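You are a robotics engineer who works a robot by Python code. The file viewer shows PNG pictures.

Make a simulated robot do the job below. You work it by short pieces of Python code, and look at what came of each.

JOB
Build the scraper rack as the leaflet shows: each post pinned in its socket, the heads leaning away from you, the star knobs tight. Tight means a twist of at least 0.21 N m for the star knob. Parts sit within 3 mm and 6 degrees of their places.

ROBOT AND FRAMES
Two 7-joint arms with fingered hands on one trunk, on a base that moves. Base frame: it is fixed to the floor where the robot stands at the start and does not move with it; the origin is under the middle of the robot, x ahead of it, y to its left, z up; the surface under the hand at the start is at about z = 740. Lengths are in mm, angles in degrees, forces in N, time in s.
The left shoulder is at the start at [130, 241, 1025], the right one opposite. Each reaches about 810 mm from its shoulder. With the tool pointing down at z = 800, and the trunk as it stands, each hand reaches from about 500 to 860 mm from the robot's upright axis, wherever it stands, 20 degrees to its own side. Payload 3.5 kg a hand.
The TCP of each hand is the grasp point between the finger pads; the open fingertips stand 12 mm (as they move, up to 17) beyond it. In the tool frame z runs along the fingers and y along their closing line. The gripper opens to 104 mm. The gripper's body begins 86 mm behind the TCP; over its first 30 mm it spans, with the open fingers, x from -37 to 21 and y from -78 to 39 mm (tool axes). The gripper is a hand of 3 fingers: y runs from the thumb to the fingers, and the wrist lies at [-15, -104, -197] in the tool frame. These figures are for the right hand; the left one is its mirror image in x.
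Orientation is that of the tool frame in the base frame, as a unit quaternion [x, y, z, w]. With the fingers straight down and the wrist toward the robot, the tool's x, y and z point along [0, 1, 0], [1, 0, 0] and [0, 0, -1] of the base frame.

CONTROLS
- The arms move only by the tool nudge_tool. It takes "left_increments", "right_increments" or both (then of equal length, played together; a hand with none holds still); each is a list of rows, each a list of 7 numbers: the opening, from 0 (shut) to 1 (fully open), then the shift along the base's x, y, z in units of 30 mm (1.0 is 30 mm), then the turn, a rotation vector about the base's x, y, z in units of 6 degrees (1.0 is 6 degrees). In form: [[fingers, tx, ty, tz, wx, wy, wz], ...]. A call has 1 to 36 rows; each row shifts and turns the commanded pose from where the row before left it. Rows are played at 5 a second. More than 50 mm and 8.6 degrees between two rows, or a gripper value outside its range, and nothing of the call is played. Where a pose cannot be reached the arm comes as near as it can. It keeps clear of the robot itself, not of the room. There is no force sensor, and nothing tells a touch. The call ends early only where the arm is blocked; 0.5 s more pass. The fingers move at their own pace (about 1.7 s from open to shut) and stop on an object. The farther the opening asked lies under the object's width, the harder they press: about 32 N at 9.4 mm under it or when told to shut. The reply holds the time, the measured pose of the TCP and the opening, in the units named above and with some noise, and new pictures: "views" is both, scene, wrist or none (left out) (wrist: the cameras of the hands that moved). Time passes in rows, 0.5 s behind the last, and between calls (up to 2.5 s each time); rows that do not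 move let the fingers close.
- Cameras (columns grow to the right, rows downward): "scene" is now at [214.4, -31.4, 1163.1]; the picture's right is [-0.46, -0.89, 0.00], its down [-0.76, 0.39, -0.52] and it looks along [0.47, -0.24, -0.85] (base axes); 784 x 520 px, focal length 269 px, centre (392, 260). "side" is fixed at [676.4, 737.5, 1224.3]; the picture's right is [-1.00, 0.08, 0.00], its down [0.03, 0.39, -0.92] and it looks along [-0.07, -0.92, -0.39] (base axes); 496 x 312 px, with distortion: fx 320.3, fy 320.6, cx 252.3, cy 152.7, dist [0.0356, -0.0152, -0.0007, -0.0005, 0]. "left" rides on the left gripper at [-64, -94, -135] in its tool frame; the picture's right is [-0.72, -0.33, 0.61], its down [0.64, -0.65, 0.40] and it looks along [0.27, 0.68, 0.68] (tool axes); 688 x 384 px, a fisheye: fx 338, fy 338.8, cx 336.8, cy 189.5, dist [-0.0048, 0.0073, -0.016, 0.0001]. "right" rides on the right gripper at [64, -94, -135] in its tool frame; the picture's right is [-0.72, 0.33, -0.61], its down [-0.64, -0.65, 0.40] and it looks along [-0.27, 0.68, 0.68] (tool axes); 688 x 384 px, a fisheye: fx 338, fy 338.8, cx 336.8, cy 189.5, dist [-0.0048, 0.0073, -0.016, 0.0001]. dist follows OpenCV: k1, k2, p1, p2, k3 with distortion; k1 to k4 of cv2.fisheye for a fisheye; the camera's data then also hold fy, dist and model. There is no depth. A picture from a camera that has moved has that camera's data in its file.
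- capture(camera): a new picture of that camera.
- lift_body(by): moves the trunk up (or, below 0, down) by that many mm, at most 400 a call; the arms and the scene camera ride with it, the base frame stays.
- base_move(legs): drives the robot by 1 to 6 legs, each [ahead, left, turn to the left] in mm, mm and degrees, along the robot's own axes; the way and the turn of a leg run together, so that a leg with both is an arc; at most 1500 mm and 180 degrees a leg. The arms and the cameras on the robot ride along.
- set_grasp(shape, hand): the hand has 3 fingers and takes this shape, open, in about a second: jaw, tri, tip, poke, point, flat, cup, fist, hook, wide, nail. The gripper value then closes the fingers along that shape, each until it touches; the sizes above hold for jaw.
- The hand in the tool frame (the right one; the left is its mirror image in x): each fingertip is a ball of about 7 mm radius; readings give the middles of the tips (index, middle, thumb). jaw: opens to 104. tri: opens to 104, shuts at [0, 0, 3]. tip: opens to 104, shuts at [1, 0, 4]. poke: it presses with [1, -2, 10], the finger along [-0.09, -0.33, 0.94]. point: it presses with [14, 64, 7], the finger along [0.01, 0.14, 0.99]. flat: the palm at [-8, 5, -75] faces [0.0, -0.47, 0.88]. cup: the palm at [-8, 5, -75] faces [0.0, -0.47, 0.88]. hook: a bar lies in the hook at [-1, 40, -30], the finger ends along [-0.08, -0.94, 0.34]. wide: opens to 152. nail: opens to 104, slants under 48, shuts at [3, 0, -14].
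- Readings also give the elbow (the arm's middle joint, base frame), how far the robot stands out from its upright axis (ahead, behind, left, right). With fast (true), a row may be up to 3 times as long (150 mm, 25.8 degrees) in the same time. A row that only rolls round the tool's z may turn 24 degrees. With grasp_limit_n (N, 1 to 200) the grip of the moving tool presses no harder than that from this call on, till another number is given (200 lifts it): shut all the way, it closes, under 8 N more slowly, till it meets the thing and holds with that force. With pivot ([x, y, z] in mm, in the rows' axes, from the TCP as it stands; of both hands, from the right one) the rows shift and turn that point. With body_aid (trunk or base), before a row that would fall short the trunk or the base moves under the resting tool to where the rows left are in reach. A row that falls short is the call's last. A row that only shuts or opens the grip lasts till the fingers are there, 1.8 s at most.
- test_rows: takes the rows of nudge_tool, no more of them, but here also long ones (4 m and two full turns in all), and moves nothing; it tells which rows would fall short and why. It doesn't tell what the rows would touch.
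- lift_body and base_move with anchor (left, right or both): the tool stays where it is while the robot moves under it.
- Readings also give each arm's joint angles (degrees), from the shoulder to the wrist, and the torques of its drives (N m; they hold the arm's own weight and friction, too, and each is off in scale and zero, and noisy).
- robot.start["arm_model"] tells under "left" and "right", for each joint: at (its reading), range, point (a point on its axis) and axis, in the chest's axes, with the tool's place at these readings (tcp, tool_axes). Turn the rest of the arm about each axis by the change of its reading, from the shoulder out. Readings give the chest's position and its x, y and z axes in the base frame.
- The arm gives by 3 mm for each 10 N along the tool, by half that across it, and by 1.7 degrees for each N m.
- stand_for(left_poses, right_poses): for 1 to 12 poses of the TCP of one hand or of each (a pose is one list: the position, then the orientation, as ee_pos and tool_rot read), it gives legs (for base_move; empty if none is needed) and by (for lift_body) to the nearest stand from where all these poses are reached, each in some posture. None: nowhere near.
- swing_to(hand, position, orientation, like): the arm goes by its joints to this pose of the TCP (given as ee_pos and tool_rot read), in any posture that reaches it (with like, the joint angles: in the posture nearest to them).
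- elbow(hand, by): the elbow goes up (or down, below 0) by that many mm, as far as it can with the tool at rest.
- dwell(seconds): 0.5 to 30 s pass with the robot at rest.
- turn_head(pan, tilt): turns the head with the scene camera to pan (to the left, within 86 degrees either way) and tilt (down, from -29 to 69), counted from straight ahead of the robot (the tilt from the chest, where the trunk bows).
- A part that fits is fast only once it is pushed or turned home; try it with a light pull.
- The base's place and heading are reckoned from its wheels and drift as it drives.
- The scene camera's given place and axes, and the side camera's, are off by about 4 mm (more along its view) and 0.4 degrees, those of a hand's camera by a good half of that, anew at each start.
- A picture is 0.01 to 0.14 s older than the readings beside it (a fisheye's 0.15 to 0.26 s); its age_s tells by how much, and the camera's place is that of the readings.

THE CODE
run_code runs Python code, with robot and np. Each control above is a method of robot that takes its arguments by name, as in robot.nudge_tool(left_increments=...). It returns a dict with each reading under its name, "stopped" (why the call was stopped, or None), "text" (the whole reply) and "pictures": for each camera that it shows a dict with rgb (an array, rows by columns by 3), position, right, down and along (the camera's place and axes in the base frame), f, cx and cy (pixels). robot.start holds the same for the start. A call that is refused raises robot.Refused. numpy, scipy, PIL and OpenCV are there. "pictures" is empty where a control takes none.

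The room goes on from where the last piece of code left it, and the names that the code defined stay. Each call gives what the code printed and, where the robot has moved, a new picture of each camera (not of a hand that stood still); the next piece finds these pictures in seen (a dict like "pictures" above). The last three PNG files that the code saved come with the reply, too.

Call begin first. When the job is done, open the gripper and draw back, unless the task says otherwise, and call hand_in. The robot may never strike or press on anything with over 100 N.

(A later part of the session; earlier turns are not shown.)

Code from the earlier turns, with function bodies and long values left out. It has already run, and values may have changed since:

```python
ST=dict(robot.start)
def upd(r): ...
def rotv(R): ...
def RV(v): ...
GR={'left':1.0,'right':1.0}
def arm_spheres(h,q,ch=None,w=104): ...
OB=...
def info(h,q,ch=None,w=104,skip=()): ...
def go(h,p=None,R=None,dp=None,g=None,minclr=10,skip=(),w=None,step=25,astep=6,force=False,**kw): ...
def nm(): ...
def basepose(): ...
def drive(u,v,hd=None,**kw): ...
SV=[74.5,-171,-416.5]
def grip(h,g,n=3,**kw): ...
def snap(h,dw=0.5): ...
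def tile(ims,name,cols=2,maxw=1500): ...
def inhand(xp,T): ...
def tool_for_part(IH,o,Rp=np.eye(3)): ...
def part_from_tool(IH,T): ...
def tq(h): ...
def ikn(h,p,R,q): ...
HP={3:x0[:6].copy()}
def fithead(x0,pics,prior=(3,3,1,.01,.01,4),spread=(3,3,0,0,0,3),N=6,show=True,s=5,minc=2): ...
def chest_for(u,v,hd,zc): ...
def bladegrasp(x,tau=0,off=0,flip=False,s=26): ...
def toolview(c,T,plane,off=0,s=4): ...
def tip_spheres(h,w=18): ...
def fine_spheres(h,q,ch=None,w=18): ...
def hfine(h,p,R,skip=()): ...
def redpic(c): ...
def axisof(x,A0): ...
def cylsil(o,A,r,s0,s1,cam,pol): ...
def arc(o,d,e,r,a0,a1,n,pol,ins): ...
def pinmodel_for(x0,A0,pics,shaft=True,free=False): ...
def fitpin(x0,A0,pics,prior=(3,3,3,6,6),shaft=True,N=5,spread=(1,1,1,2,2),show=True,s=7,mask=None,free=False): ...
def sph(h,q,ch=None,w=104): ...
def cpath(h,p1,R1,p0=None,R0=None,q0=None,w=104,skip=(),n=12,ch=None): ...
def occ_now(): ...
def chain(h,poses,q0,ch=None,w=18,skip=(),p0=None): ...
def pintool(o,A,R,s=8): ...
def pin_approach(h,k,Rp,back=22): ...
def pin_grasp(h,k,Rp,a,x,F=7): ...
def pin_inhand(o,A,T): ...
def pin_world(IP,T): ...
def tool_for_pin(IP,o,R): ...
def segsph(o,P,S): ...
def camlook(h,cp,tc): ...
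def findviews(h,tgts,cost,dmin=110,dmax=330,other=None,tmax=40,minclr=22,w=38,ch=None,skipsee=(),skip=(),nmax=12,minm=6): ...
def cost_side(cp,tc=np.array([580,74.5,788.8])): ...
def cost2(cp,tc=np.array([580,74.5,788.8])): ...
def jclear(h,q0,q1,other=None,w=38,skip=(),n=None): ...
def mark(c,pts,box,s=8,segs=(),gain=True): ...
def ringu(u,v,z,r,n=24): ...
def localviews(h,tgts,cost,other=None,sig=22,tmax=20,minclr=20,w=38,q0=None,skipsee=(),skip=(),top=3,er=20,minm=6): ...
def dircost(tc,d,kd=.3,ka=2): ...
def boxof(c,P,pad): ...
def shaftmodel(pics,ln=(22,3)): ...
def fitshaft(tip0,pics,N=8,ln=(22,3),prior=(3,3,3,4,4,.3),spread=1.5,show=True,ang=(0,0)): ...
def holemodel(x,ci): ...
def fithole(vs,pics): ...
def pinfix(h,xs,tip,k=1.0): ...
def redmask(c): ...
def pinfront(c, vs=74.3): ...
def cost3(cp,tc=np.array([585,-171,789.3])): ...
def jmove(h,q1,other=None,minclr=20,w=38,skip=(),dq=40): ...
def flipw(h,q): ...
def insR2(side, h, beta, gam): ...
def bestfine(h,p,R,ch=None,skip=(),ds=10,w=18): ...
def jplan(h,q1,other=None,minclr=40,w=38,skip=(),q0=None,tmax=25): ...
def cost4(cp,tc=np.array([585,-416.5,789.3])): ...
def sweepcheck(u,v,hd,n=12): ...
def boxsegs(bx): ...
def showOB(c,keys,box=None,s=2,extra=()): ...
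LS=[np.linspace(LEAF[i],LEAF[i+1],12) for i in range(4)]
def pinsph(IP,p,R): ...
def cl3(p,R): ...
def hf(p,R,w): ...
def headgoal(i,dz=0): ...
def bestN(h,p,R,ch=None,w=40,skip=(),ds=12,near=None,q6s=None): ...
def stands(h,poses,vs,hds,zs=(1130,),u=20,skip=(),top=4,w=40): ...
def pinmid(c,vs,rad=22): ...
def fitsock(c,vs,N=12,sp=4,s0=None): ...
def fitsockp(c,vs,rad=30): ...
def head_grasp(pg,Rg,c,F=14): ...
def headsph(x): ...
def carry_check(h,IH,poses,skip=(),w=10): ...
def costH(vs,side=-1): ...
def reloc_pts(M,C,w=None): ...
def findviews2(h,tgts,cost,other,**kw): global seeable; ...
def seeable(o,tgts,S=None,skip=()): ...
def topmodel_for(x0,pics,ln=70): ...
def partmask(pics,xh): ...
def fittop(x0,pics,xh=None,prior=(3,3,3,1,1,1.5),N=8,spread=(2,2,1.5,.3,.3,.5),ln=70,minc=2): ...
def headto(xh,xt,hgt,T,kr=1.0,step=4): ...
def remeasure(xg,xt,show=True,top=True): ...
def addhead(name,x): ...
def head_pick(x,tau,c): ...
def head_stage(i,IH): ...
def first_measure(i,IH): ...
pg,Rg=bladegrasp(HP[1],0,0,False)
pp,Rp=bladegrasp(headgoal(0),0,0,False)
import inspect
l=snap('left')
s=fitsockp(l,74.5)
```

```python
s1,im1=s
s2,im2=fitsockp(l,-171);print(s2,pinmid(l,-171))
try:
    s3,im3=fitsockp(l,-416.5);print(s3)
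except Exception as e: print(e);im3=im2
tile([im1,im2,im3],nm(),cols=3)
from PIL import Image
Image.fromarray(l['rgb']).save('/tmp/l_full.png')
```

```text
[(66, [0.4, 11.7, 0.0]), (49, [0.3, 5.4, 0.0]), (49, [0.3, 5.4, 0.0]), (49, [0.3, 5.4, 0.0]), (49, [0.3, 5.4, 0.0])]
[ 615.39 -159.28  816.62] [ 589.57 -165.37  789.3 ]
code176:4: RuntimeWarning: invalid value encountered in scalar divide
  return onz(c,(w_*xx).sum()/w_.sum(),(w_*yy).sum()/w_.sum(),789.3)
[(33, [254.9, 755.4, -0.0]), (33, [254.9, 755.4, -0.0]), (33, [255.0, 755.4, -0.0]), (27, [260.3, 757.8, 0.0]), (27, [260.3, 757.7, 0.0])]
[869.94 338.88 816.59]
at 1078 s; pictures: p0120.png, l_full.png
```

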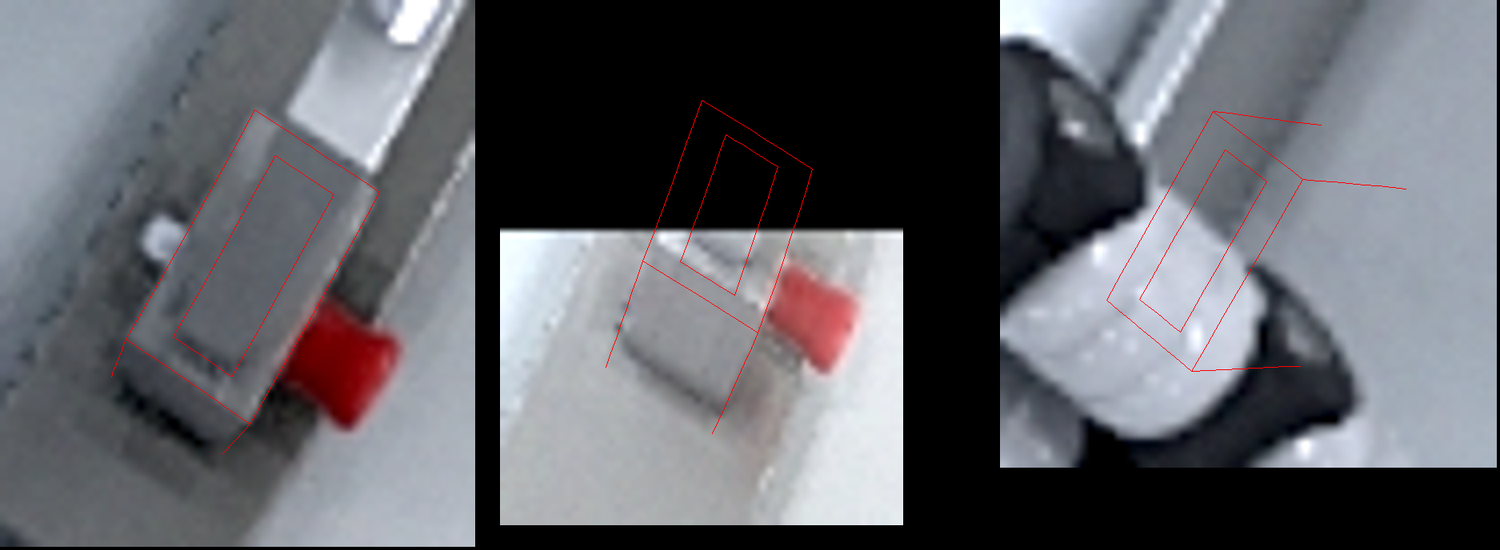

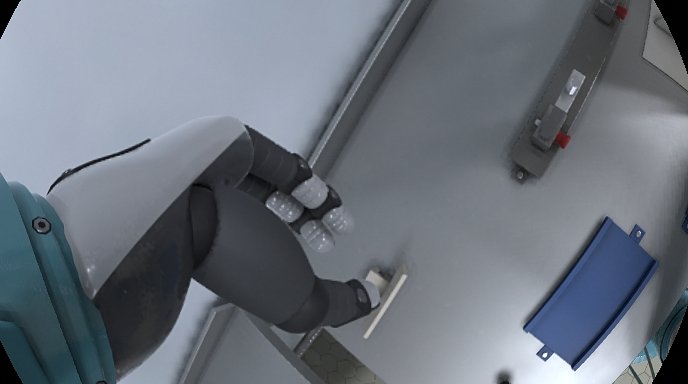

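```python
f,fp=reloc_pts([s1[:2],[589.57+25.15,-165.37-.5]],[[615,74.5],[615,-171]],[3,1])
print(basepose())
pg,Rg=bladegrasp(HP[1],0,0,False);print(pg,Rg.round(2))
q,sc=bestN('left',pg,Rg,q6s=-1);print(q.round(),sc)
qa=ikn('left',pg+[0,0,250],Rg,q);print(qa.round(), jclear('left',ST['left_joint angles'],qa,None,38,()))
print(ST['left_joint angles'],ST['right_joint angles'])
```

```text
shift [0.75 5.29] yaw -0.32 res [[0.0, 0.1], [0.0, -0.2]]
(np.float64(15.824794377220515), np.float64(163.28604551066613), np.float64(-18.226447235065194))
[668.6  439.05 788.77] [[ 0.09 -0.91  0.41]
 [-1.   -0.09  0.04]
 [-0.   -0.41 -0.91]]
[  83.   55.  -84.   64.   92.  -88. -148.] 73.75888776159678
[ 124.   54. -103.   63.  106. -112. -146.] (166.7, 'wall', 21)
[134.8, 29.8, -109.9, 56.6, 104.2, -97.3, 25.4] [135.0, 69.6, -111.9, 97.9, -13.1, 68.6, 105.2]
at 1078 s; pictures: none, as the robot has not moved
```

```python
GR['left']=36/104
grip('left',36/104,n=2)
qa=ikn('left',pg+[0,0,250],Rg,q)
jmove('left',qa,other=arm_spheres('right',ST['right_joint angles']),minclr=30)
go('left',pg-Rg[:,2]*110,Rg,minclr=20);c1=snap('left')
go('left',pg-Rg[:,2]*70+[0,-25,0],Rg,minclr=15);c2=snap('left')
go('left',pg-Rg[:,2]*50,Rg,minclr=10);c3=snap('left')
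x=fithead(HP[1],[c1,c2,c3],prior=(4,4,1,.01,.01,4));print(x,HP[1])
```

```text
l width 33.7 tips [[-5.9, 25.0, 3.1], [11.7, 24.9, 3.4], [-0.3, -26.3, 2.7]] None
jpath (166.7, 'wall', 21)
l at [ 667.8  440.4 1041.7] q [126, 54, -105, 62, 108, -112, -147]
l at [624.2 436.6 888.5] err [ 0.6  1.8 -0.5] [ 0.2 -0.2  0.1] w 33.9 q [112, 66, -108, 87, 103, -92, -137] clr (86.3, 'head1_1', 7)
l at [639.3 410.1 852.9] err [-0.6 -1.2  0.3] [ 0.2 -0.   0.1] w 33.9 q [108, 60, -110, 81, 104, -86, -137] clr (49.1, 'head1_1', 14)
l at [648.5 436.8 835.8] err [ 0.4 -0.3  1.5] [ 0.1 -0.1  0.1] w 33.9 q [105, 60, -109, 76, 104, -85, -143] clr (30.3, 'head1_1', 7)
[3401, 3401, 3400, 2769, 2296, 1987]
fit [706.18 443.99 766.02  -0.03  -0.   185.52] sd [0.01 0.03 0.09 0.01 0.01 0.02] n 547 med 0.33
[706.18 443.99 766.02  -0.03  -0.   185.52] [706.78 442.68 766.66  -0.    -0.   185.43]
at 1091 s; pictures: scene, left, side, p0121.png
```

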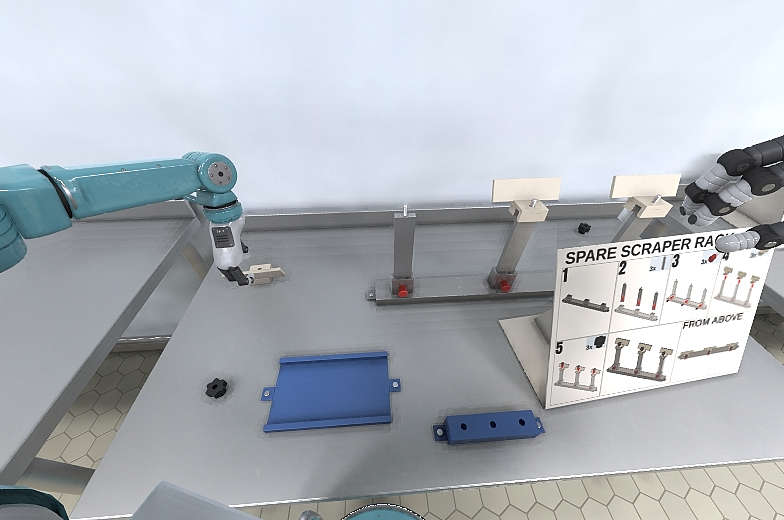

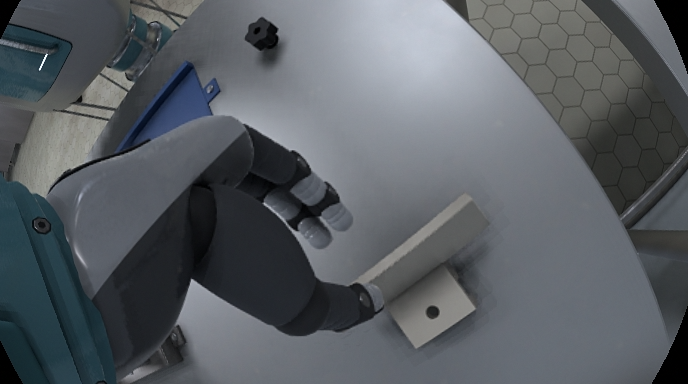

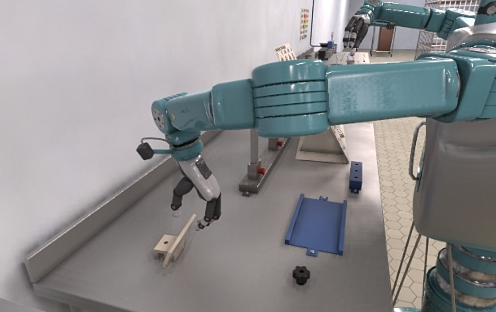

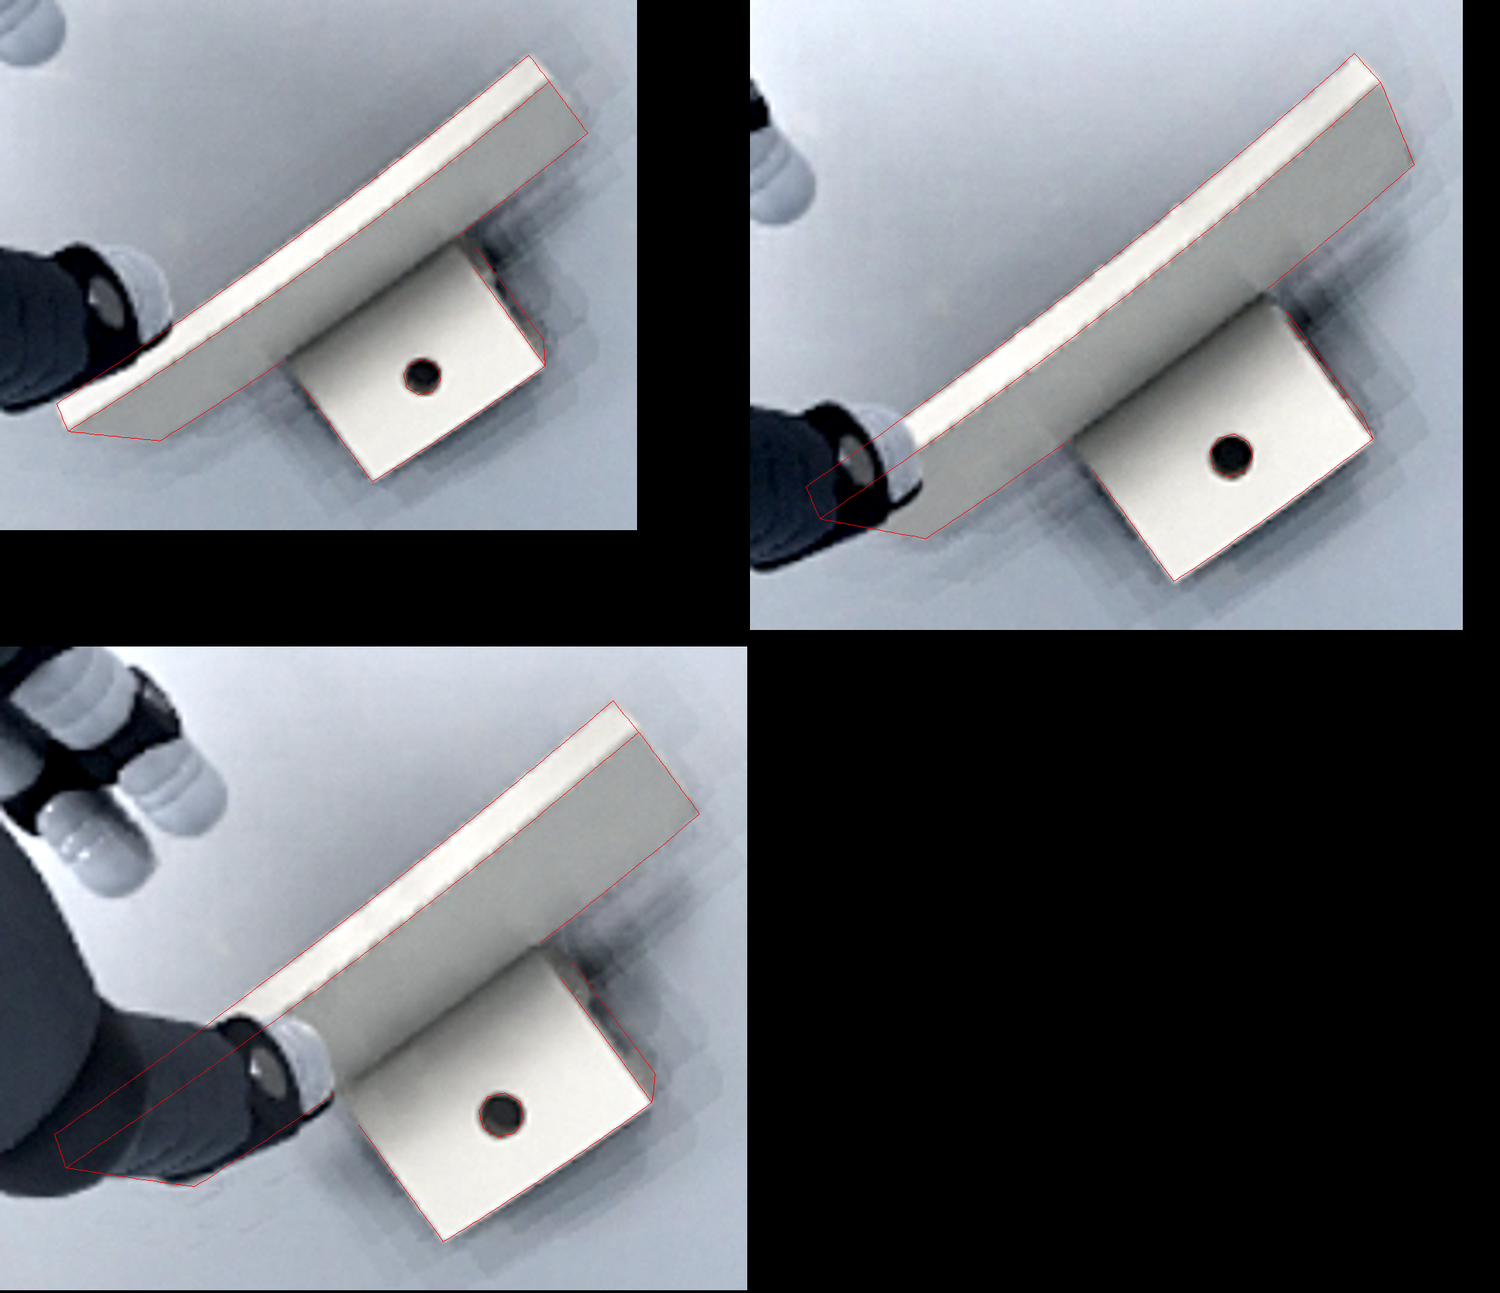

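```python
kn1pics=[c1,c2,c3]
IH=head_pick(x,0,c3)
IHn=inhand(np.zeros(6),bladegrasp(np.zeros(6),0,0,False))
print(IHn[0],IH[0],rotv(IH[1]@IHn[1].T))
```

```text
l at [657.8 439.6 806.2] w 33.9 tq [10.8, -0.07, 4.78, -0.81, 0.06, -0.16, 0.02]
l at [666.1 438.7 787.6] w 33.9 tq [11.6, -0.02, 4.37, -0.63, 0.11, -0.27, 0.04]
l width 21.6 tips [[-5.8, 18.1, 3.5], [12.0, 18.9, 4.5], [0.2, -18.5, 2.6]] None
[1001]
fit [705.78 443.35 767.83  -0.03  -0.01 185.49] sd [0.02 0.03 0.09 0.01 0.01 0.03] n 160 med 0.29
blade centre in tool [-0.91 -1.27 -2.01] [[ -5.8  18.1   3.5]
 [ 12.   18.9   4.5]
 [  0.6 -18.8   3. ]]
l at [667.6 439.6 788.4] w 21.7 tq [11.95, -0.15, 5.02, -0.64, 0.14, -0.27, -0.01]
l width 1.2 tips [[-5.9, 7.4, 5.5], [11.1, 7.9, 4.5], [0.0, -9.9, 2.2]] None
1.2 [[-5.9  7.4  5.5]
 [11.1  7.9  4.5]
 [ 0.  -9.9  2.2]]
l at [668.  439.8 803.3] w 1.2 tq [12.63, -0.36, 4.74, -0.51, 0.16, -0.18, 0.01]
1.2 [[-5.9  7.4  5.5]
 [11.1  7.9  4.5]
 [ 0.  -9.9  2.2]]
[886, 886, 870, 813, 621]
fit [ 707.87  442.35  781.33    0.98    1.9  -176.69] sd [0.03 0.03 0.13 0.16 0.16 0.04] n 168 med 0.3
[  0.07 -26.21  33.97] [  1.17 -27.27  35.55] [ 0.72 -0.22  2.44]
[  0.   -25.86  35.94] [  1.17 -27.27  35.55] [ 0.95 -0.29  2.52]
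at 1101 s; pictures: scene, left, side, p0122.png
```

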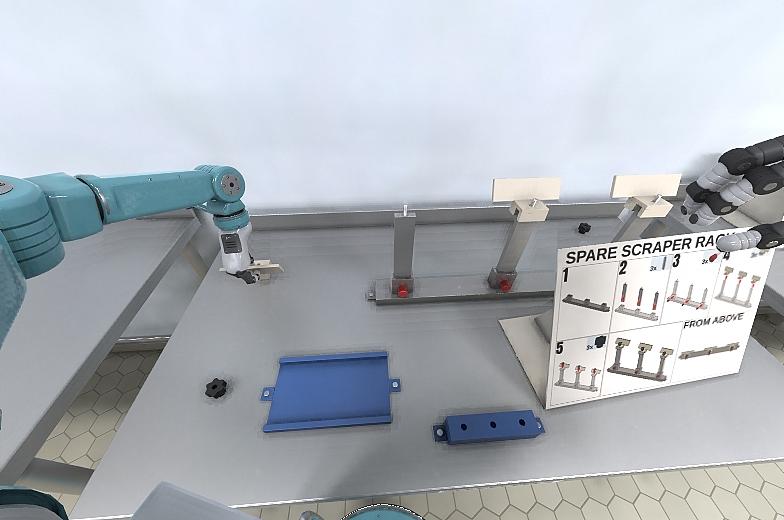

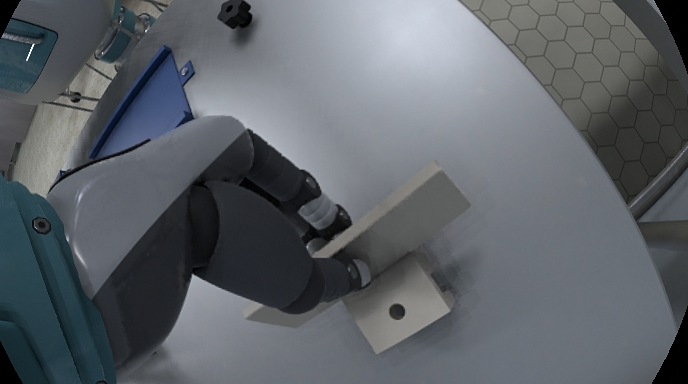

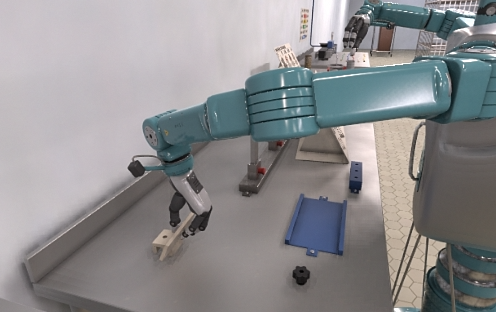

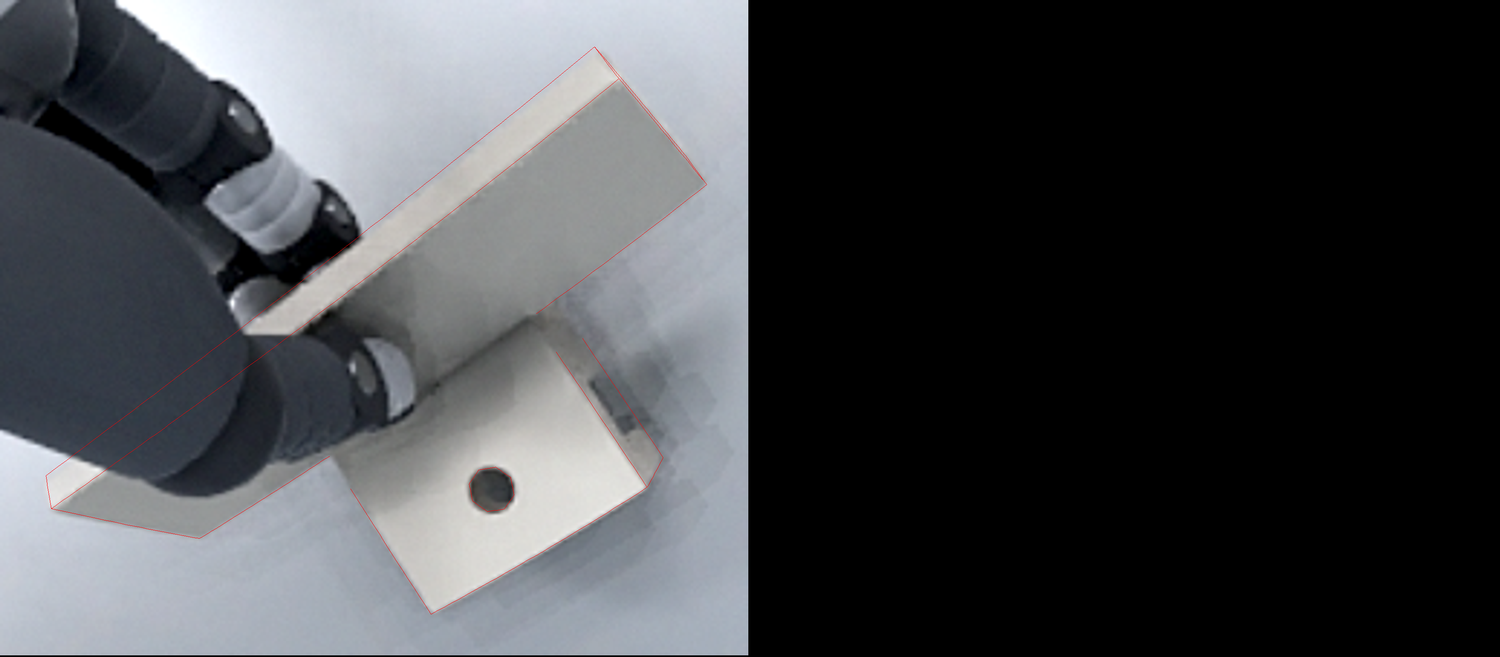

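```python
del OB['head1_0'],OB['head1_1']
way=[([690,420,900],183),([650,380,1060],183),([620,340,1090],225),([610,300,1090],270),([605,260,1090],315),([605,220,1090],360)]
poses=[tool_for_part(IH,o,RV([0,0,y])) for o,y in way]
carry_check('left',IH,poses)
```

```text
[651. 418. 922.] {'q': array([ 114.8,   59.4, -107.5,   76.5,  107.6,  -95.8, -140.7]), 'clr': (57.2, 'table', 0), 'm': 19, 'err': 0.1, 'self': 231} part (10.0, 'table', 3)
   [ 611.  378. 1082.] {'q': array([ 131.5,   55.3, -101.6,   79.5,  116.5, -114. , -127.9]), 'clr': (179.5, 'table', 0), 'm': 1, 'err': 0.0, 'self': 229} part (129.0, 'table', 0)
   [ 592.  312. 1112.] {'q': array([ 135.5,   48.9, -102.9,   80.3,  123.7, -103.3,  -79.3]), 'clr': (211.1, 'post1', 11), 'm': 2, 'err': 0.2, 'self': 215} part (199.8, 'post1', 16)
   [ 610.  261. 1112.] {'q': array([ 137.3,   41.8, -108.5,   76. ,  121.2,  -90.8,  -36.3]), 'clr': (159.3, 'stud1', 4), 'm': 13, 'err': 0.1, 'self': 198} part (188.7, 'post1', 3)
   [ 633.  232. 1112.] {'q': array([ 140.1,   35.4, -116.3,   71.6,  116.9,  -84.8,    6.3]), 'clr': (150.4, 'stud1', 4), 'm': 25, 'err': 0.1, 'self': 184} part (134.1, 'stud1', 4)
   [ 644.  220. 1112.] {'q': array([ 143.6,   29.9, -124.8,   69.6,  115.5,  -86. ,   50.1]), 'clr': (154.4, 'stud1', 4), 'm': 22, 'err': 0.2, 'self': 173} part (106.5, 'stud1', 4)
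at 1101 s; pictures: none, as the robot has not moved
```

```python
way=[([690,420,880],183),([660,390,960],205),([630,350,1020],240),([610,300,1070],275),([605,260,1090],315),([605,220,1090],360)]
poses=[tool_for_part(IH,o,RV([0,0,y])) for o,y in way]
carry_check('left',IH,poses)
for P in poses: go('left',*P,w=10,minclr=20,step=20,astep=4)
l2=snap('left')
xl=fithead(part_from_tool(IH,l2['T']),[l2],prior=(3,3,3,5,5,5),N=5,spread=(1,1,1,1,1,1),s=7);IH2=inhand(xl,l2['T']);print(IH2[0],rotv(IH2[1]@IH[1].T))
```

```text
[651. 418. 902.] {'q': array([ 112.7,   59.4, -108.1,   76.6,  107.2,  -93.1, -141.1]), 'clr': (55.5, 'table', 0), 'm': 22, 'err': 0.1, 'self': 231} part (10.0, 'table', 3)
   [624. 374. 982.] {'q': array([ 121.6,   58.4, -105.1,   83.6,  113.5,  -96.9, -109.3]), 'clr': (152.8, 'table', 0), 'm': 18, 'err': 0.1, 'self': 235} part (109.0, 'table', 0)
   [ 610.  316. 1042.] {'q': array([ 128.3,   52.6, -104.4,   84.2,  117.6,  -92.6,  -67.6]), 'clr': (172.8, 'post1', 11), 'm': 18, 'err': 0.1, 'self': 221} part (189.0, 'table', 0)
   [ 613.  261. 1092.] {'q': array([ 134.1,   43.4, -106.3,   78.4,  117.5,  -88.9,  -30.4]), 'clr': (147.3, 'stud1', 4), 'm': 23, 'err': 0.1, 'self': 201} part (180.0, 'post1', 2)
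   [ 633.  232. 1112.] {'q': array([ 138. ,   36.2, -112.2,   71.6,  114.1,  -86.6,    7.2]), 'clr': (144.9, 'stud1', 4), 'm': 26, 'err': 0.1, 'self': 184} part (134.1, 'stud1', 4)
   [ 644.  220. 1112.] {'q': array([ 141.4,   31.1, -120.2,   69.6,  112.1,  -88.2,   51. ]), 'clr': (154.4, 'stud1', 4), 'm': 27, 'err': 0.1, 'self': 174} part (106.5, 'stud1', 4)
l at [649.9 418.3 901.2] err [-1.   0.2 -0.6] [-0.1 -0.1  0.2] w 2.2 q [112, 60, -107, 77, 107, -93, -141] clr (55.3, 'table', 0)
l at [625.5 373.  981.9] err [ 1.1 -0.6  0. ] [-0.1  0.1 -0.1] w 1.9 q [120, 58, -104, 83, 113, -97, -110] clr (152.0, 'table', 0)
l at [ 609.4  316.4 1041. ] err [-0.8  0.2 -0.8] [ 0.   0.2 -0.2] w 1.9 q [129, 53, -104, 84, 118, -93, -68] clr (172.8, 'post1', 11)
l at [ 614.   259.9 1092.1] err [ 0.7 -1.1  0.3] [ 0.1 -0.1  0.1] w 1.9 q [134, 43, -105, 78, 117, -90, -30] clr (147.3, 'stud1', 4)
l at [ 632.   232.9 1112.5] err [-0.5  0.7  0.7] [-0.1 -0.1  0.1] w 1.9 q [138, 36, -112, 71, 114, -87, 7] clr (144.7, 'stud1', 4)
l at [ 644.9  219.9 1110.4] err [ 0.8  0.1 -1.4] [-0.1 -0.1 -0.2] w 1.7 q [141, 32, -119, 70, 111, -88, 51] clr (155.2, 'stud1', 4)
[942, 818, 815, 813, 809]
fit [ 604.74  218.78 1088.89   -0.41   -1.22   -0.65] sd [0.04 0.04 0.14 0.11 0.1  0.06] n 159 med 0.23
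[ -0.12 -28.67  35.71] [-1.09 -0.2   0.47]
at 1115 s; pictures: scene, left, side, p0123.png
```

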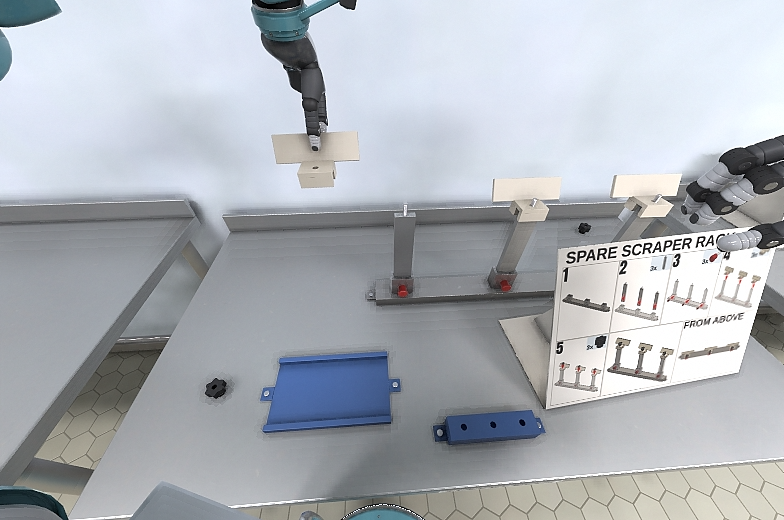

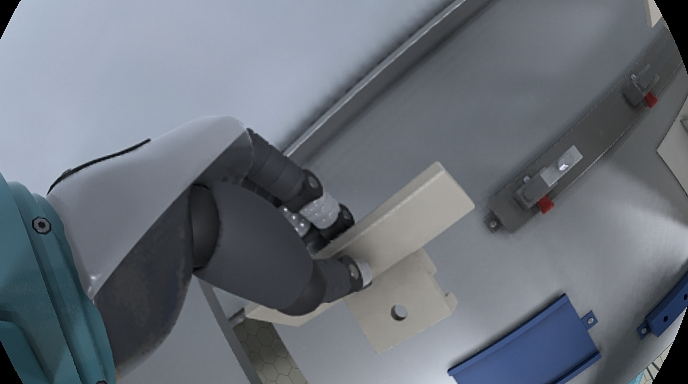

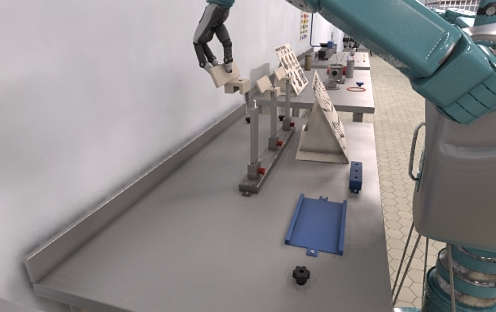

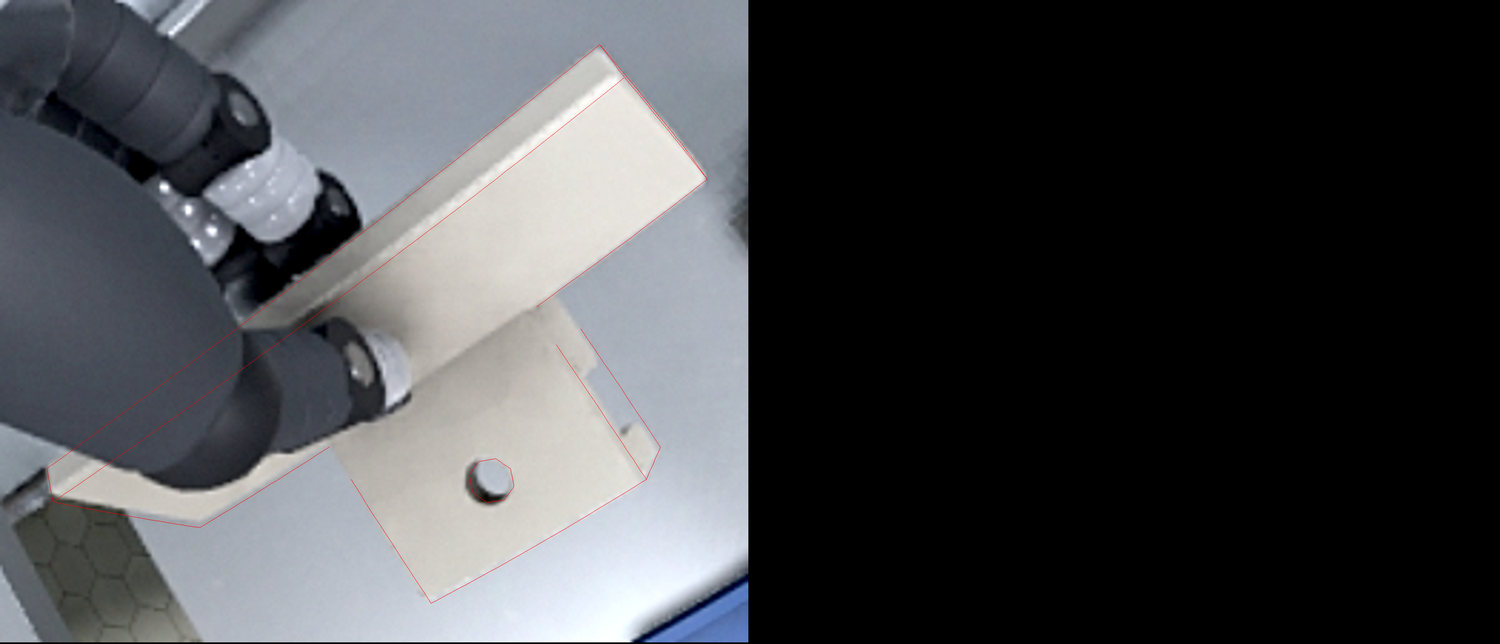

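```python
IH=IH2
exl=head_stage(0,IH)
vs=SV[0]
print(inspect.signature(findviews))
VH=findviews2('right',[[615,vs,975],[615,vs,1040],[640,vs-30,1030]],costH(vs),exl)
```

```text
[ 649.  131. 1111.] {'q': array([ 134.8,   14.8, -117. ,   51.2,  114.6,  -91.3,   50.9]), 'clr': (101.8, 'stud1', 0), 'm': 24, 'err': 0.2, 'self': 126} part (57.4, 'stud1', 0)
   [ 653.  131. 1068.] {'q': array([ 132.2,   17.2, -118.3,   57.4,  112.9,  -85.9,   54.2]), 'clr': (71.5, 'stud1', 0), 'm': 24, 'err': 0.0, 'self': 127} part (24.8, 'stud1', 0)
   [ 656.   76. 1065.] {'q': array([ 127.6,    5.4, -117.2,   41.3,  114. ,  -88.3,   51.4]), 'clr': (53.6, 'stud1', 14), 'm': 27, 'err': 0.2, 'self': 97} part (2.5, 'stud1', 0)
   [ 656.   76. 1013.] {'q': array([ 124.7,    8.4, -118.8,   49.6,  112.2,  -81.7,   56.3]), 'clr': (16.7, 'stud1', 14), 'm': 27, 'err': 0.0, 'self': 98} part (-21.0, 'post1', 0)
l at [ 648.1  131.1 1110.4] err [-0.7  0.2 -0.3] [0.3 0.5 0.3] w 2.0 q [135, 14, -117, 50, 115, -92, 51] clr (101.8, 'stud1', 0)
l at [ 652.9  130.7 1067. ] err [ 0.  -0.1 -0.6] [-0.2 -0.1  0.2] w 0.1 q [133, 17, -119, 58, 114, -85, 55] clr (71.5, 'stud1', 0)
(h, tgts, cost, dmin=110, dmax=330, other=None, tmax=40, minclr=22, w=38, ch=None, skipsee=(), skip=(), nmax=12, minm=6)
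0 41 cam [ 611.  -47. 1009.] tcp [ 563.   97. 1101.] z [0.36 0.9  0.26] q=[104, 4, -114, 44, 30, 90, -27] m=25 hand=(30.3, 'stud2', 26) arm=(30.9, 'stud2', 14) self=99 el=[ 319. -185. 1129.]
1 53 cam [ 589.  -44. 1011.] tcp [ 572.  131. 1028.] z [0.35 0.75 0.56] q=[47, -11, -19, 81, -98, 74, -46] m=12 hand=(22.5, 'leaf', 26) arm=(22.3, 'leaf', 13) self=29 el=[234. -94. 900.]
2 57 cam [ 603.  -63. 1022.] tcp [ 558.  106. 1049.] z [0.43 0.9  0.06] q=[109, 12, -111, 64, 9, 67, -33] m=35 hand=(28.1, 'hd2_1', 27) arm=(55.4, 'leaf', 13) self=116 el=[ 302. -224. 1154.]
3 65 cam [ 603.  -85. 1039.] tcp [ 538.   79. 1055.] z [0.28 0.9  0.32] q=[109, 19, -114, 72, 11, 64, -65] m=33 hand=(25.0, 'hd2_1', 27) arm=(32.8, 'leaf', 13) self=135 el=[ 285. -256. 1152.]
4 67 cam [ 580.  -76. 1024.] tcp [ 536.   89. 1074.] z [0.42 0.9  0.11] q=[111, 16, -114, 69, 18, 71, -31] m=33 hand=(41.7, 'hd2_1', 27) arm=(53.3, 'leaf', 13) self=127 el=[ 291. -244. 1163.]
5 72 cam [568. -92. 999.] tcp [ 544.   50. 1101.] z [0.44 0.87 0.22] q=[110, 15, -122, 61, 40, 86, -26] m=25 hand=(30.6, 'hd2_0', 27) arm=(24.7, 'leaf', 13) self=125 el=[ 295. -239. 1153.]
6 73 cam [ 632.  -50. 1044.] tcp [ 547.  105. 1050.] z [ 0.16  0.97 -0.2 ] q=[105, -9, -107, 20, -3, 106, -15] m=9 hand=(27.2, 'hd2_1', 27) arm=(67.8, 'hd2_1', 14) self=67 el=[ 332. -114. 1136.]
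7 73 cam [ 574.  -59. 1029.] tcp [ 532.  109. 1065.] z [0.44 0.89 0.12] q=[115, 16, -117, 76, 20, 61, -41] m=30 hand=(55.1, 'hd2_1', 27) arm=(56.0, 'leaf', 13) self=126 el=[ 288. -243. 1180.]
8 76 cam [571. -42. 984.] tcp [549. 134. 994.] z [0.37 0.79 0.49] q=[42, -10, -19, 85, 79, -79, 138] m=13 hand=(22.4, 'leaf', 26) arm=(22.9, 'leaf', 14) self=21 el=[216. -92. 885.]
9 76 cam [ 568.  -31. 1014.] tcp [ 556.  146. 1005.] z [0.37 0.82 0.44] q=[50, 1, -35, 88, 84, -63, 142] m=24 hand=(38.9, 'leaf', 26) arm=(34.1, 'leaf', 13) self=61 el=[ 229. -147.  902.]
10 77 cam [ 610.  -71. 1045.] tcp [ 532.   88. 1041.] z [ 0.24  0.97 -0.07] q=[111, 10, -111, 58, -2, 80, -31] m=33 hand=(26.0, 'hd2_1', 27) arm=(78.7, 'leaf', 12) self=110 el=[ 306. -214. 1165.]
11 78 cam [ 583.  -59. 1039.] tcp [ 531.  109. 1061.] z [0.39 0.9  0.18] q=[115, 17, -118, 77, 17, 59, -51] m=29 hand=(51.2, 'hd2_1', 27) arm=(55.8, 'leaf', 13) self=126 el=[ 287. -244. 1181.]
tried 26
at 1118 s; pictures: scene, left, side
```

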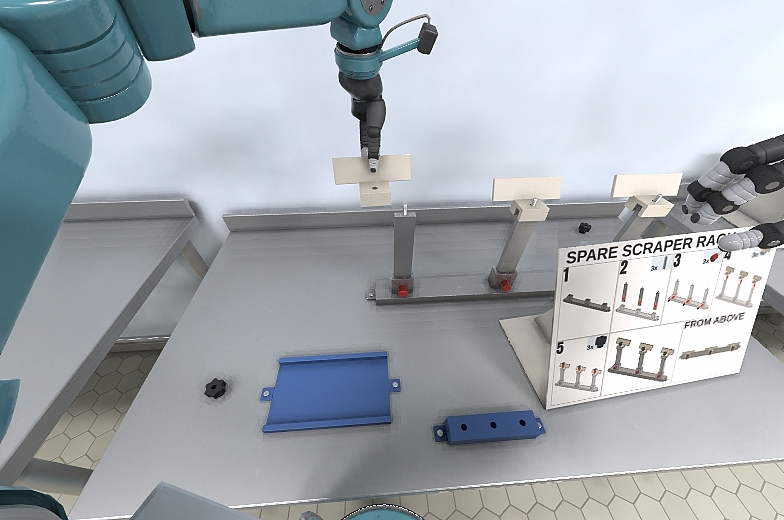

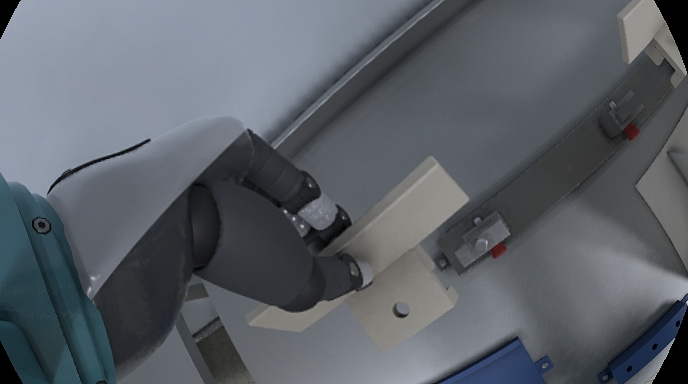

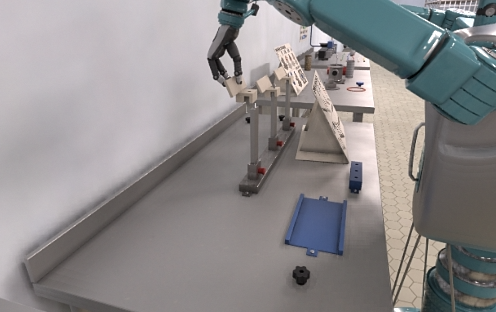

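```python
print(type(VH),type(VH[0]),len(VH[0]))
oth=arm_spheres('left',ST['left_joint angles'],w=20)
for k in (2,7,4):
    qv=VH[k] if len(VH[k])==7 else VH[k][1]
    print(k,np.round(qv),jclear('right',ST['right_joint angles'],qv,exl,38,()))
```

```text
<class 'list'> <class 'tuple'> 5
Traceback (most recent call last):
  File "code216", line 5, in <module>
    print(k,np.round(qv),jclear('right',ST['right_joint angles'],qv,exl,38,()))
                         ~~~~~~^^^^^^^^^^^^^^^^^^^^^^^^^^^^^^^^^^^^^^^^^^^^^^^
  File "code107", line 2, in jclear
    n=n or max(6,int(np.abs(np.array(q1)-q0).max()/4));m=(1e9,)
                            ~~~~~~~~~~~~^~~
ValueError: operands could not be broadcast together with shapes (3,) (7,)
at 1118 s; pictures: none, as the robot has not moved
```

```python
print(VH[2])
getq=lambda e:[np.array(a) for a in e if np.shape(a)==(7,)][0]
for k in (2,7,4):
    qv=getq(VH[k]);print(k,np.round(qv),jclear('right',ST['right_joint angles'],qv,exl,38,()))
```

```text
(np.float64(56.76585654525018), array([ 603.08,  -63.32, 1022.14]), array([ 558.48,  106.1 , 1049.09]), array([[ 0.41, -0.81,  0.43],
       [-0.13,  0.41,  0.9 ],
       [-0.9 , -0.42,  0.06]]), array([ 109.01,   12.23, -111.22,   63.62,    8.82,   66.87,  -32.85]))
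2 [ 109.   12. -111.   64.    9.   67.  -33.] (np.float64(23.6), 'other', 0)
7 [ 115.   16. -117.   76.   20.   61.  -41.] (30.1, 'leaf', 27)
4 [ 111.   16. -114.   69.   18.   71.  -31.] (29.1, 'leaf', 27)
at 1118 s; pictures: none, as the robot has not moved
```

```python
q7=getq(VH[7]);q2=getq(VH[2])
W=jplan('right',q7,oth,minclr=45);print([np.round(w).astype(int).tolist() for w in W])
for w in W: jmove('right',w,other=oth,minclr=30)
jmove('right',q2,other=oth,minclr=20)
xh,xt,l2,r1=first_measure(0,IH)
```

```text
via [ 127.   30. -110.   89.   -5.   73.   25.] [ 436.   26. 1095.] (90.3, 'leaf', 27) (55.1, 'hd2_1', 27)
[[127, 30, -110, 89, -5, 73, 25], [115, 16, -117, 76, 20, 61, -41]]
jpath (90.3, 'leaf', 27)
r at [ 434.4   26.1 1101.1] q [125, 31, -106, 89, -8, 74, 28]
jpath (54.7, 'leaf', 42)
r at [ 530.8  109.9 1067. ] q [112, 18, -113, 77, 14, 60, -38]
jpath (29.4, 'hd2_1', 27)
r at [ 557.1  106.9 1051.4] q [109, 12, -112, 64, 10, 67, -33]
[1378, 1368, 1115, 1059, 1039, 905]
fit [ 613.47  128.95 1045.42    0.77   -1.27    2.74] sd [0.02 0.03 0.03 0.05 0.05 0.03] n 235 med 0.24
[816, 814, 797, 797, 795, 767, 654, 649, 595, 591, 557, 499]
fit [614.72  74.48 985.67  -1.39   0.76  -0.42] sd [0.02 0.07 0.05 0.12 0.05 0.08] n 102 med 0.32
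at 1127 s; pictures: scene, right, side, p0124.png
```

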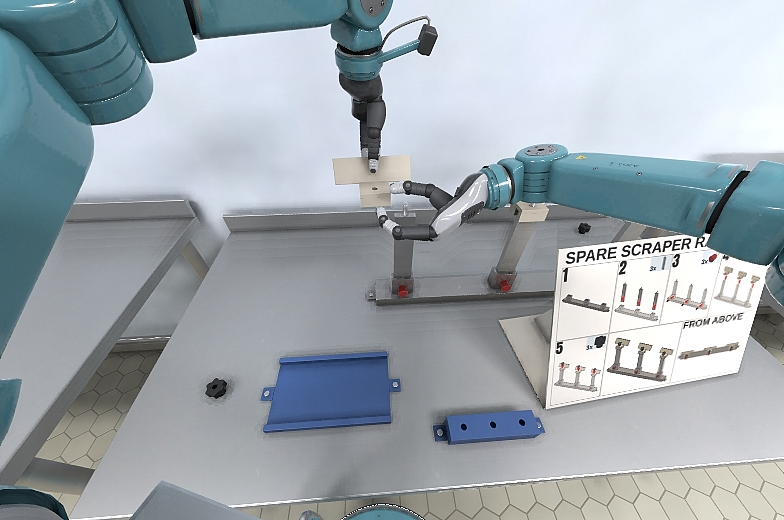

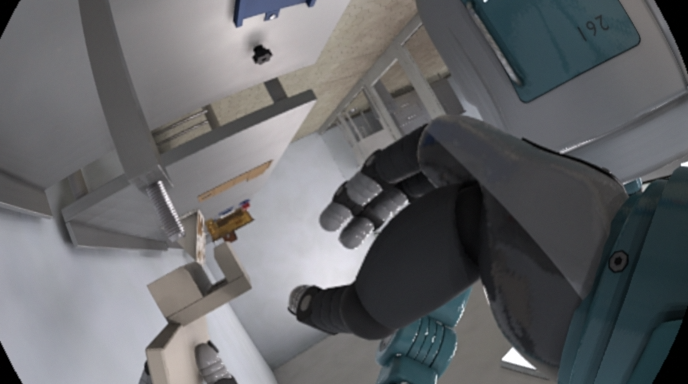

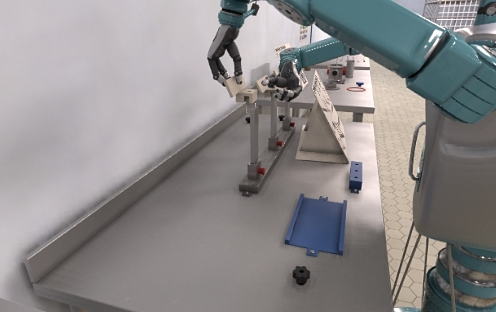

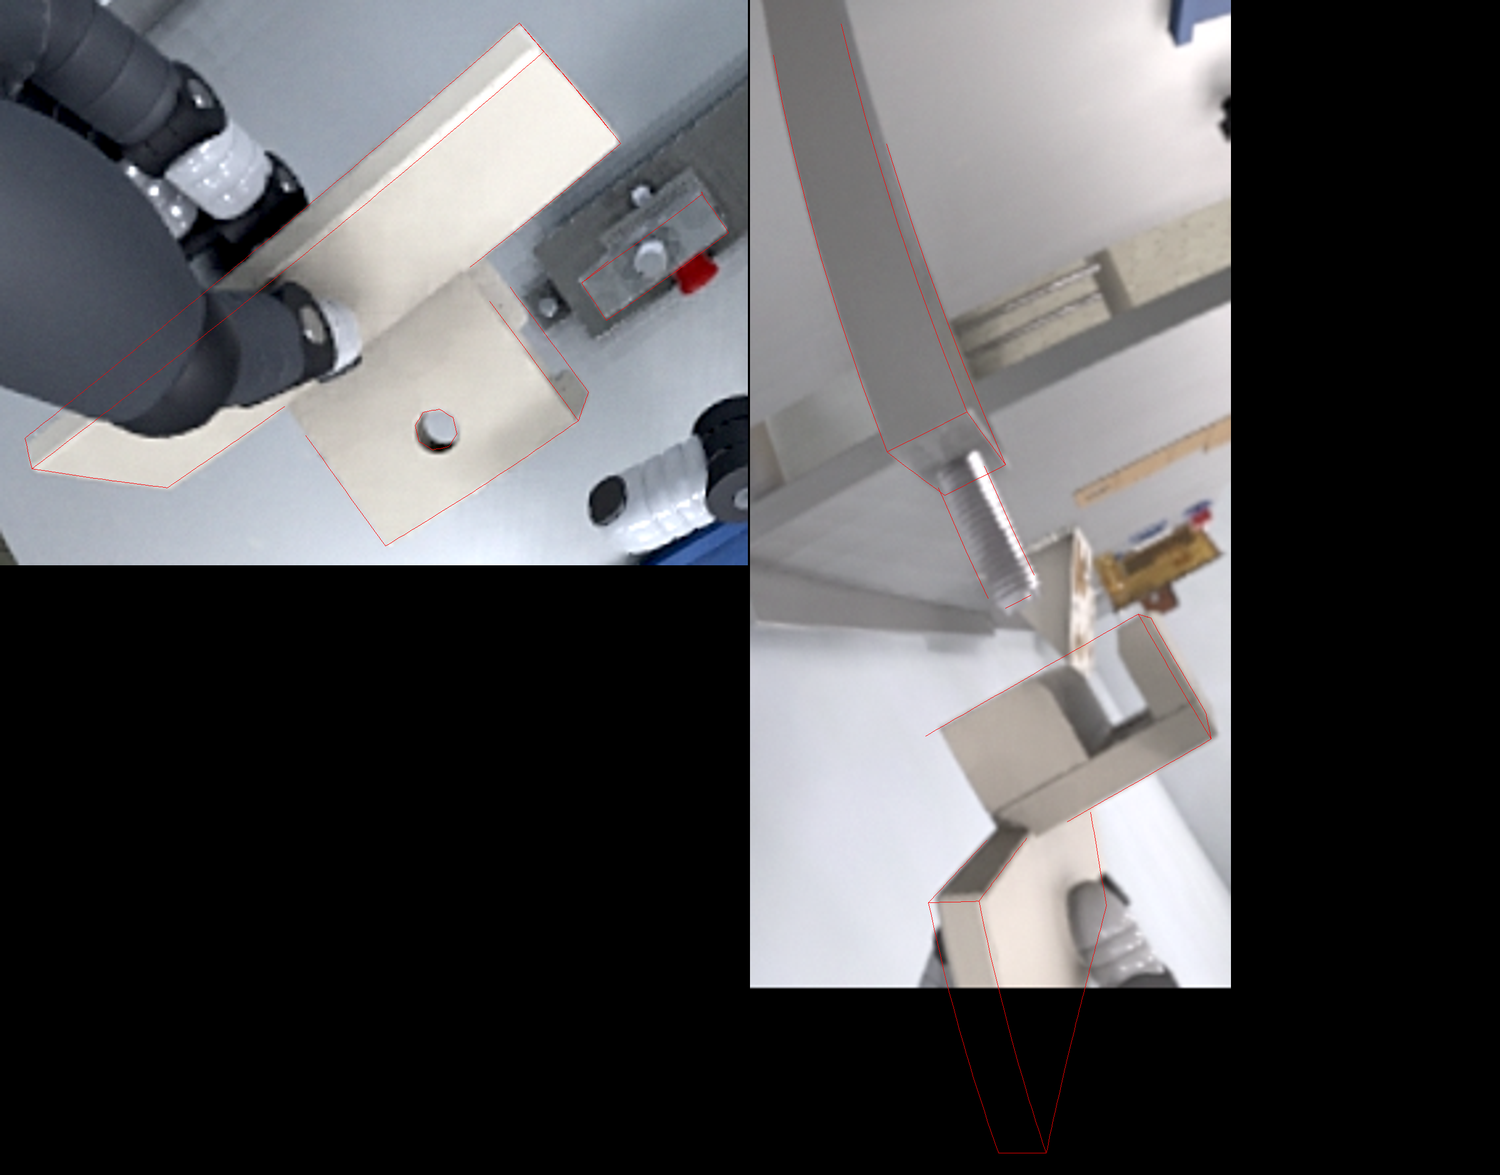

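```python
xt[3]*=.5
xg=headto(xh,xt,56,l2['T'],step=6,kr=.8)
xh,xt,l2,r1=remeasure(xg,xt)
```

```text
l at [ 655.2   76.3 1063.7] w 0.1 tq [15.09, 0.14, 2.83, -2.1, -0.12, 0.29, 0.05]
[1566, 1565, 1564]
fit [ 614.66   75.67 1042.7     0.76    0.41    0.75] sd [0.03 0.03 0.03 0.06 0.04 0.03] n 227 med 0.19
[600, 599, 588]
fit [614.42  73.9  985.85  -0.87   0.82  -0.42] sd [0.03 0.17 0.06 0.08 0.05 0.06] n 76 med 0.45
head rel. to post [-0.59  0.92 56.87] [ 1.6 -0.4  1.2]
at 1130 s; pictures: scene, left, side, p0125.png
```

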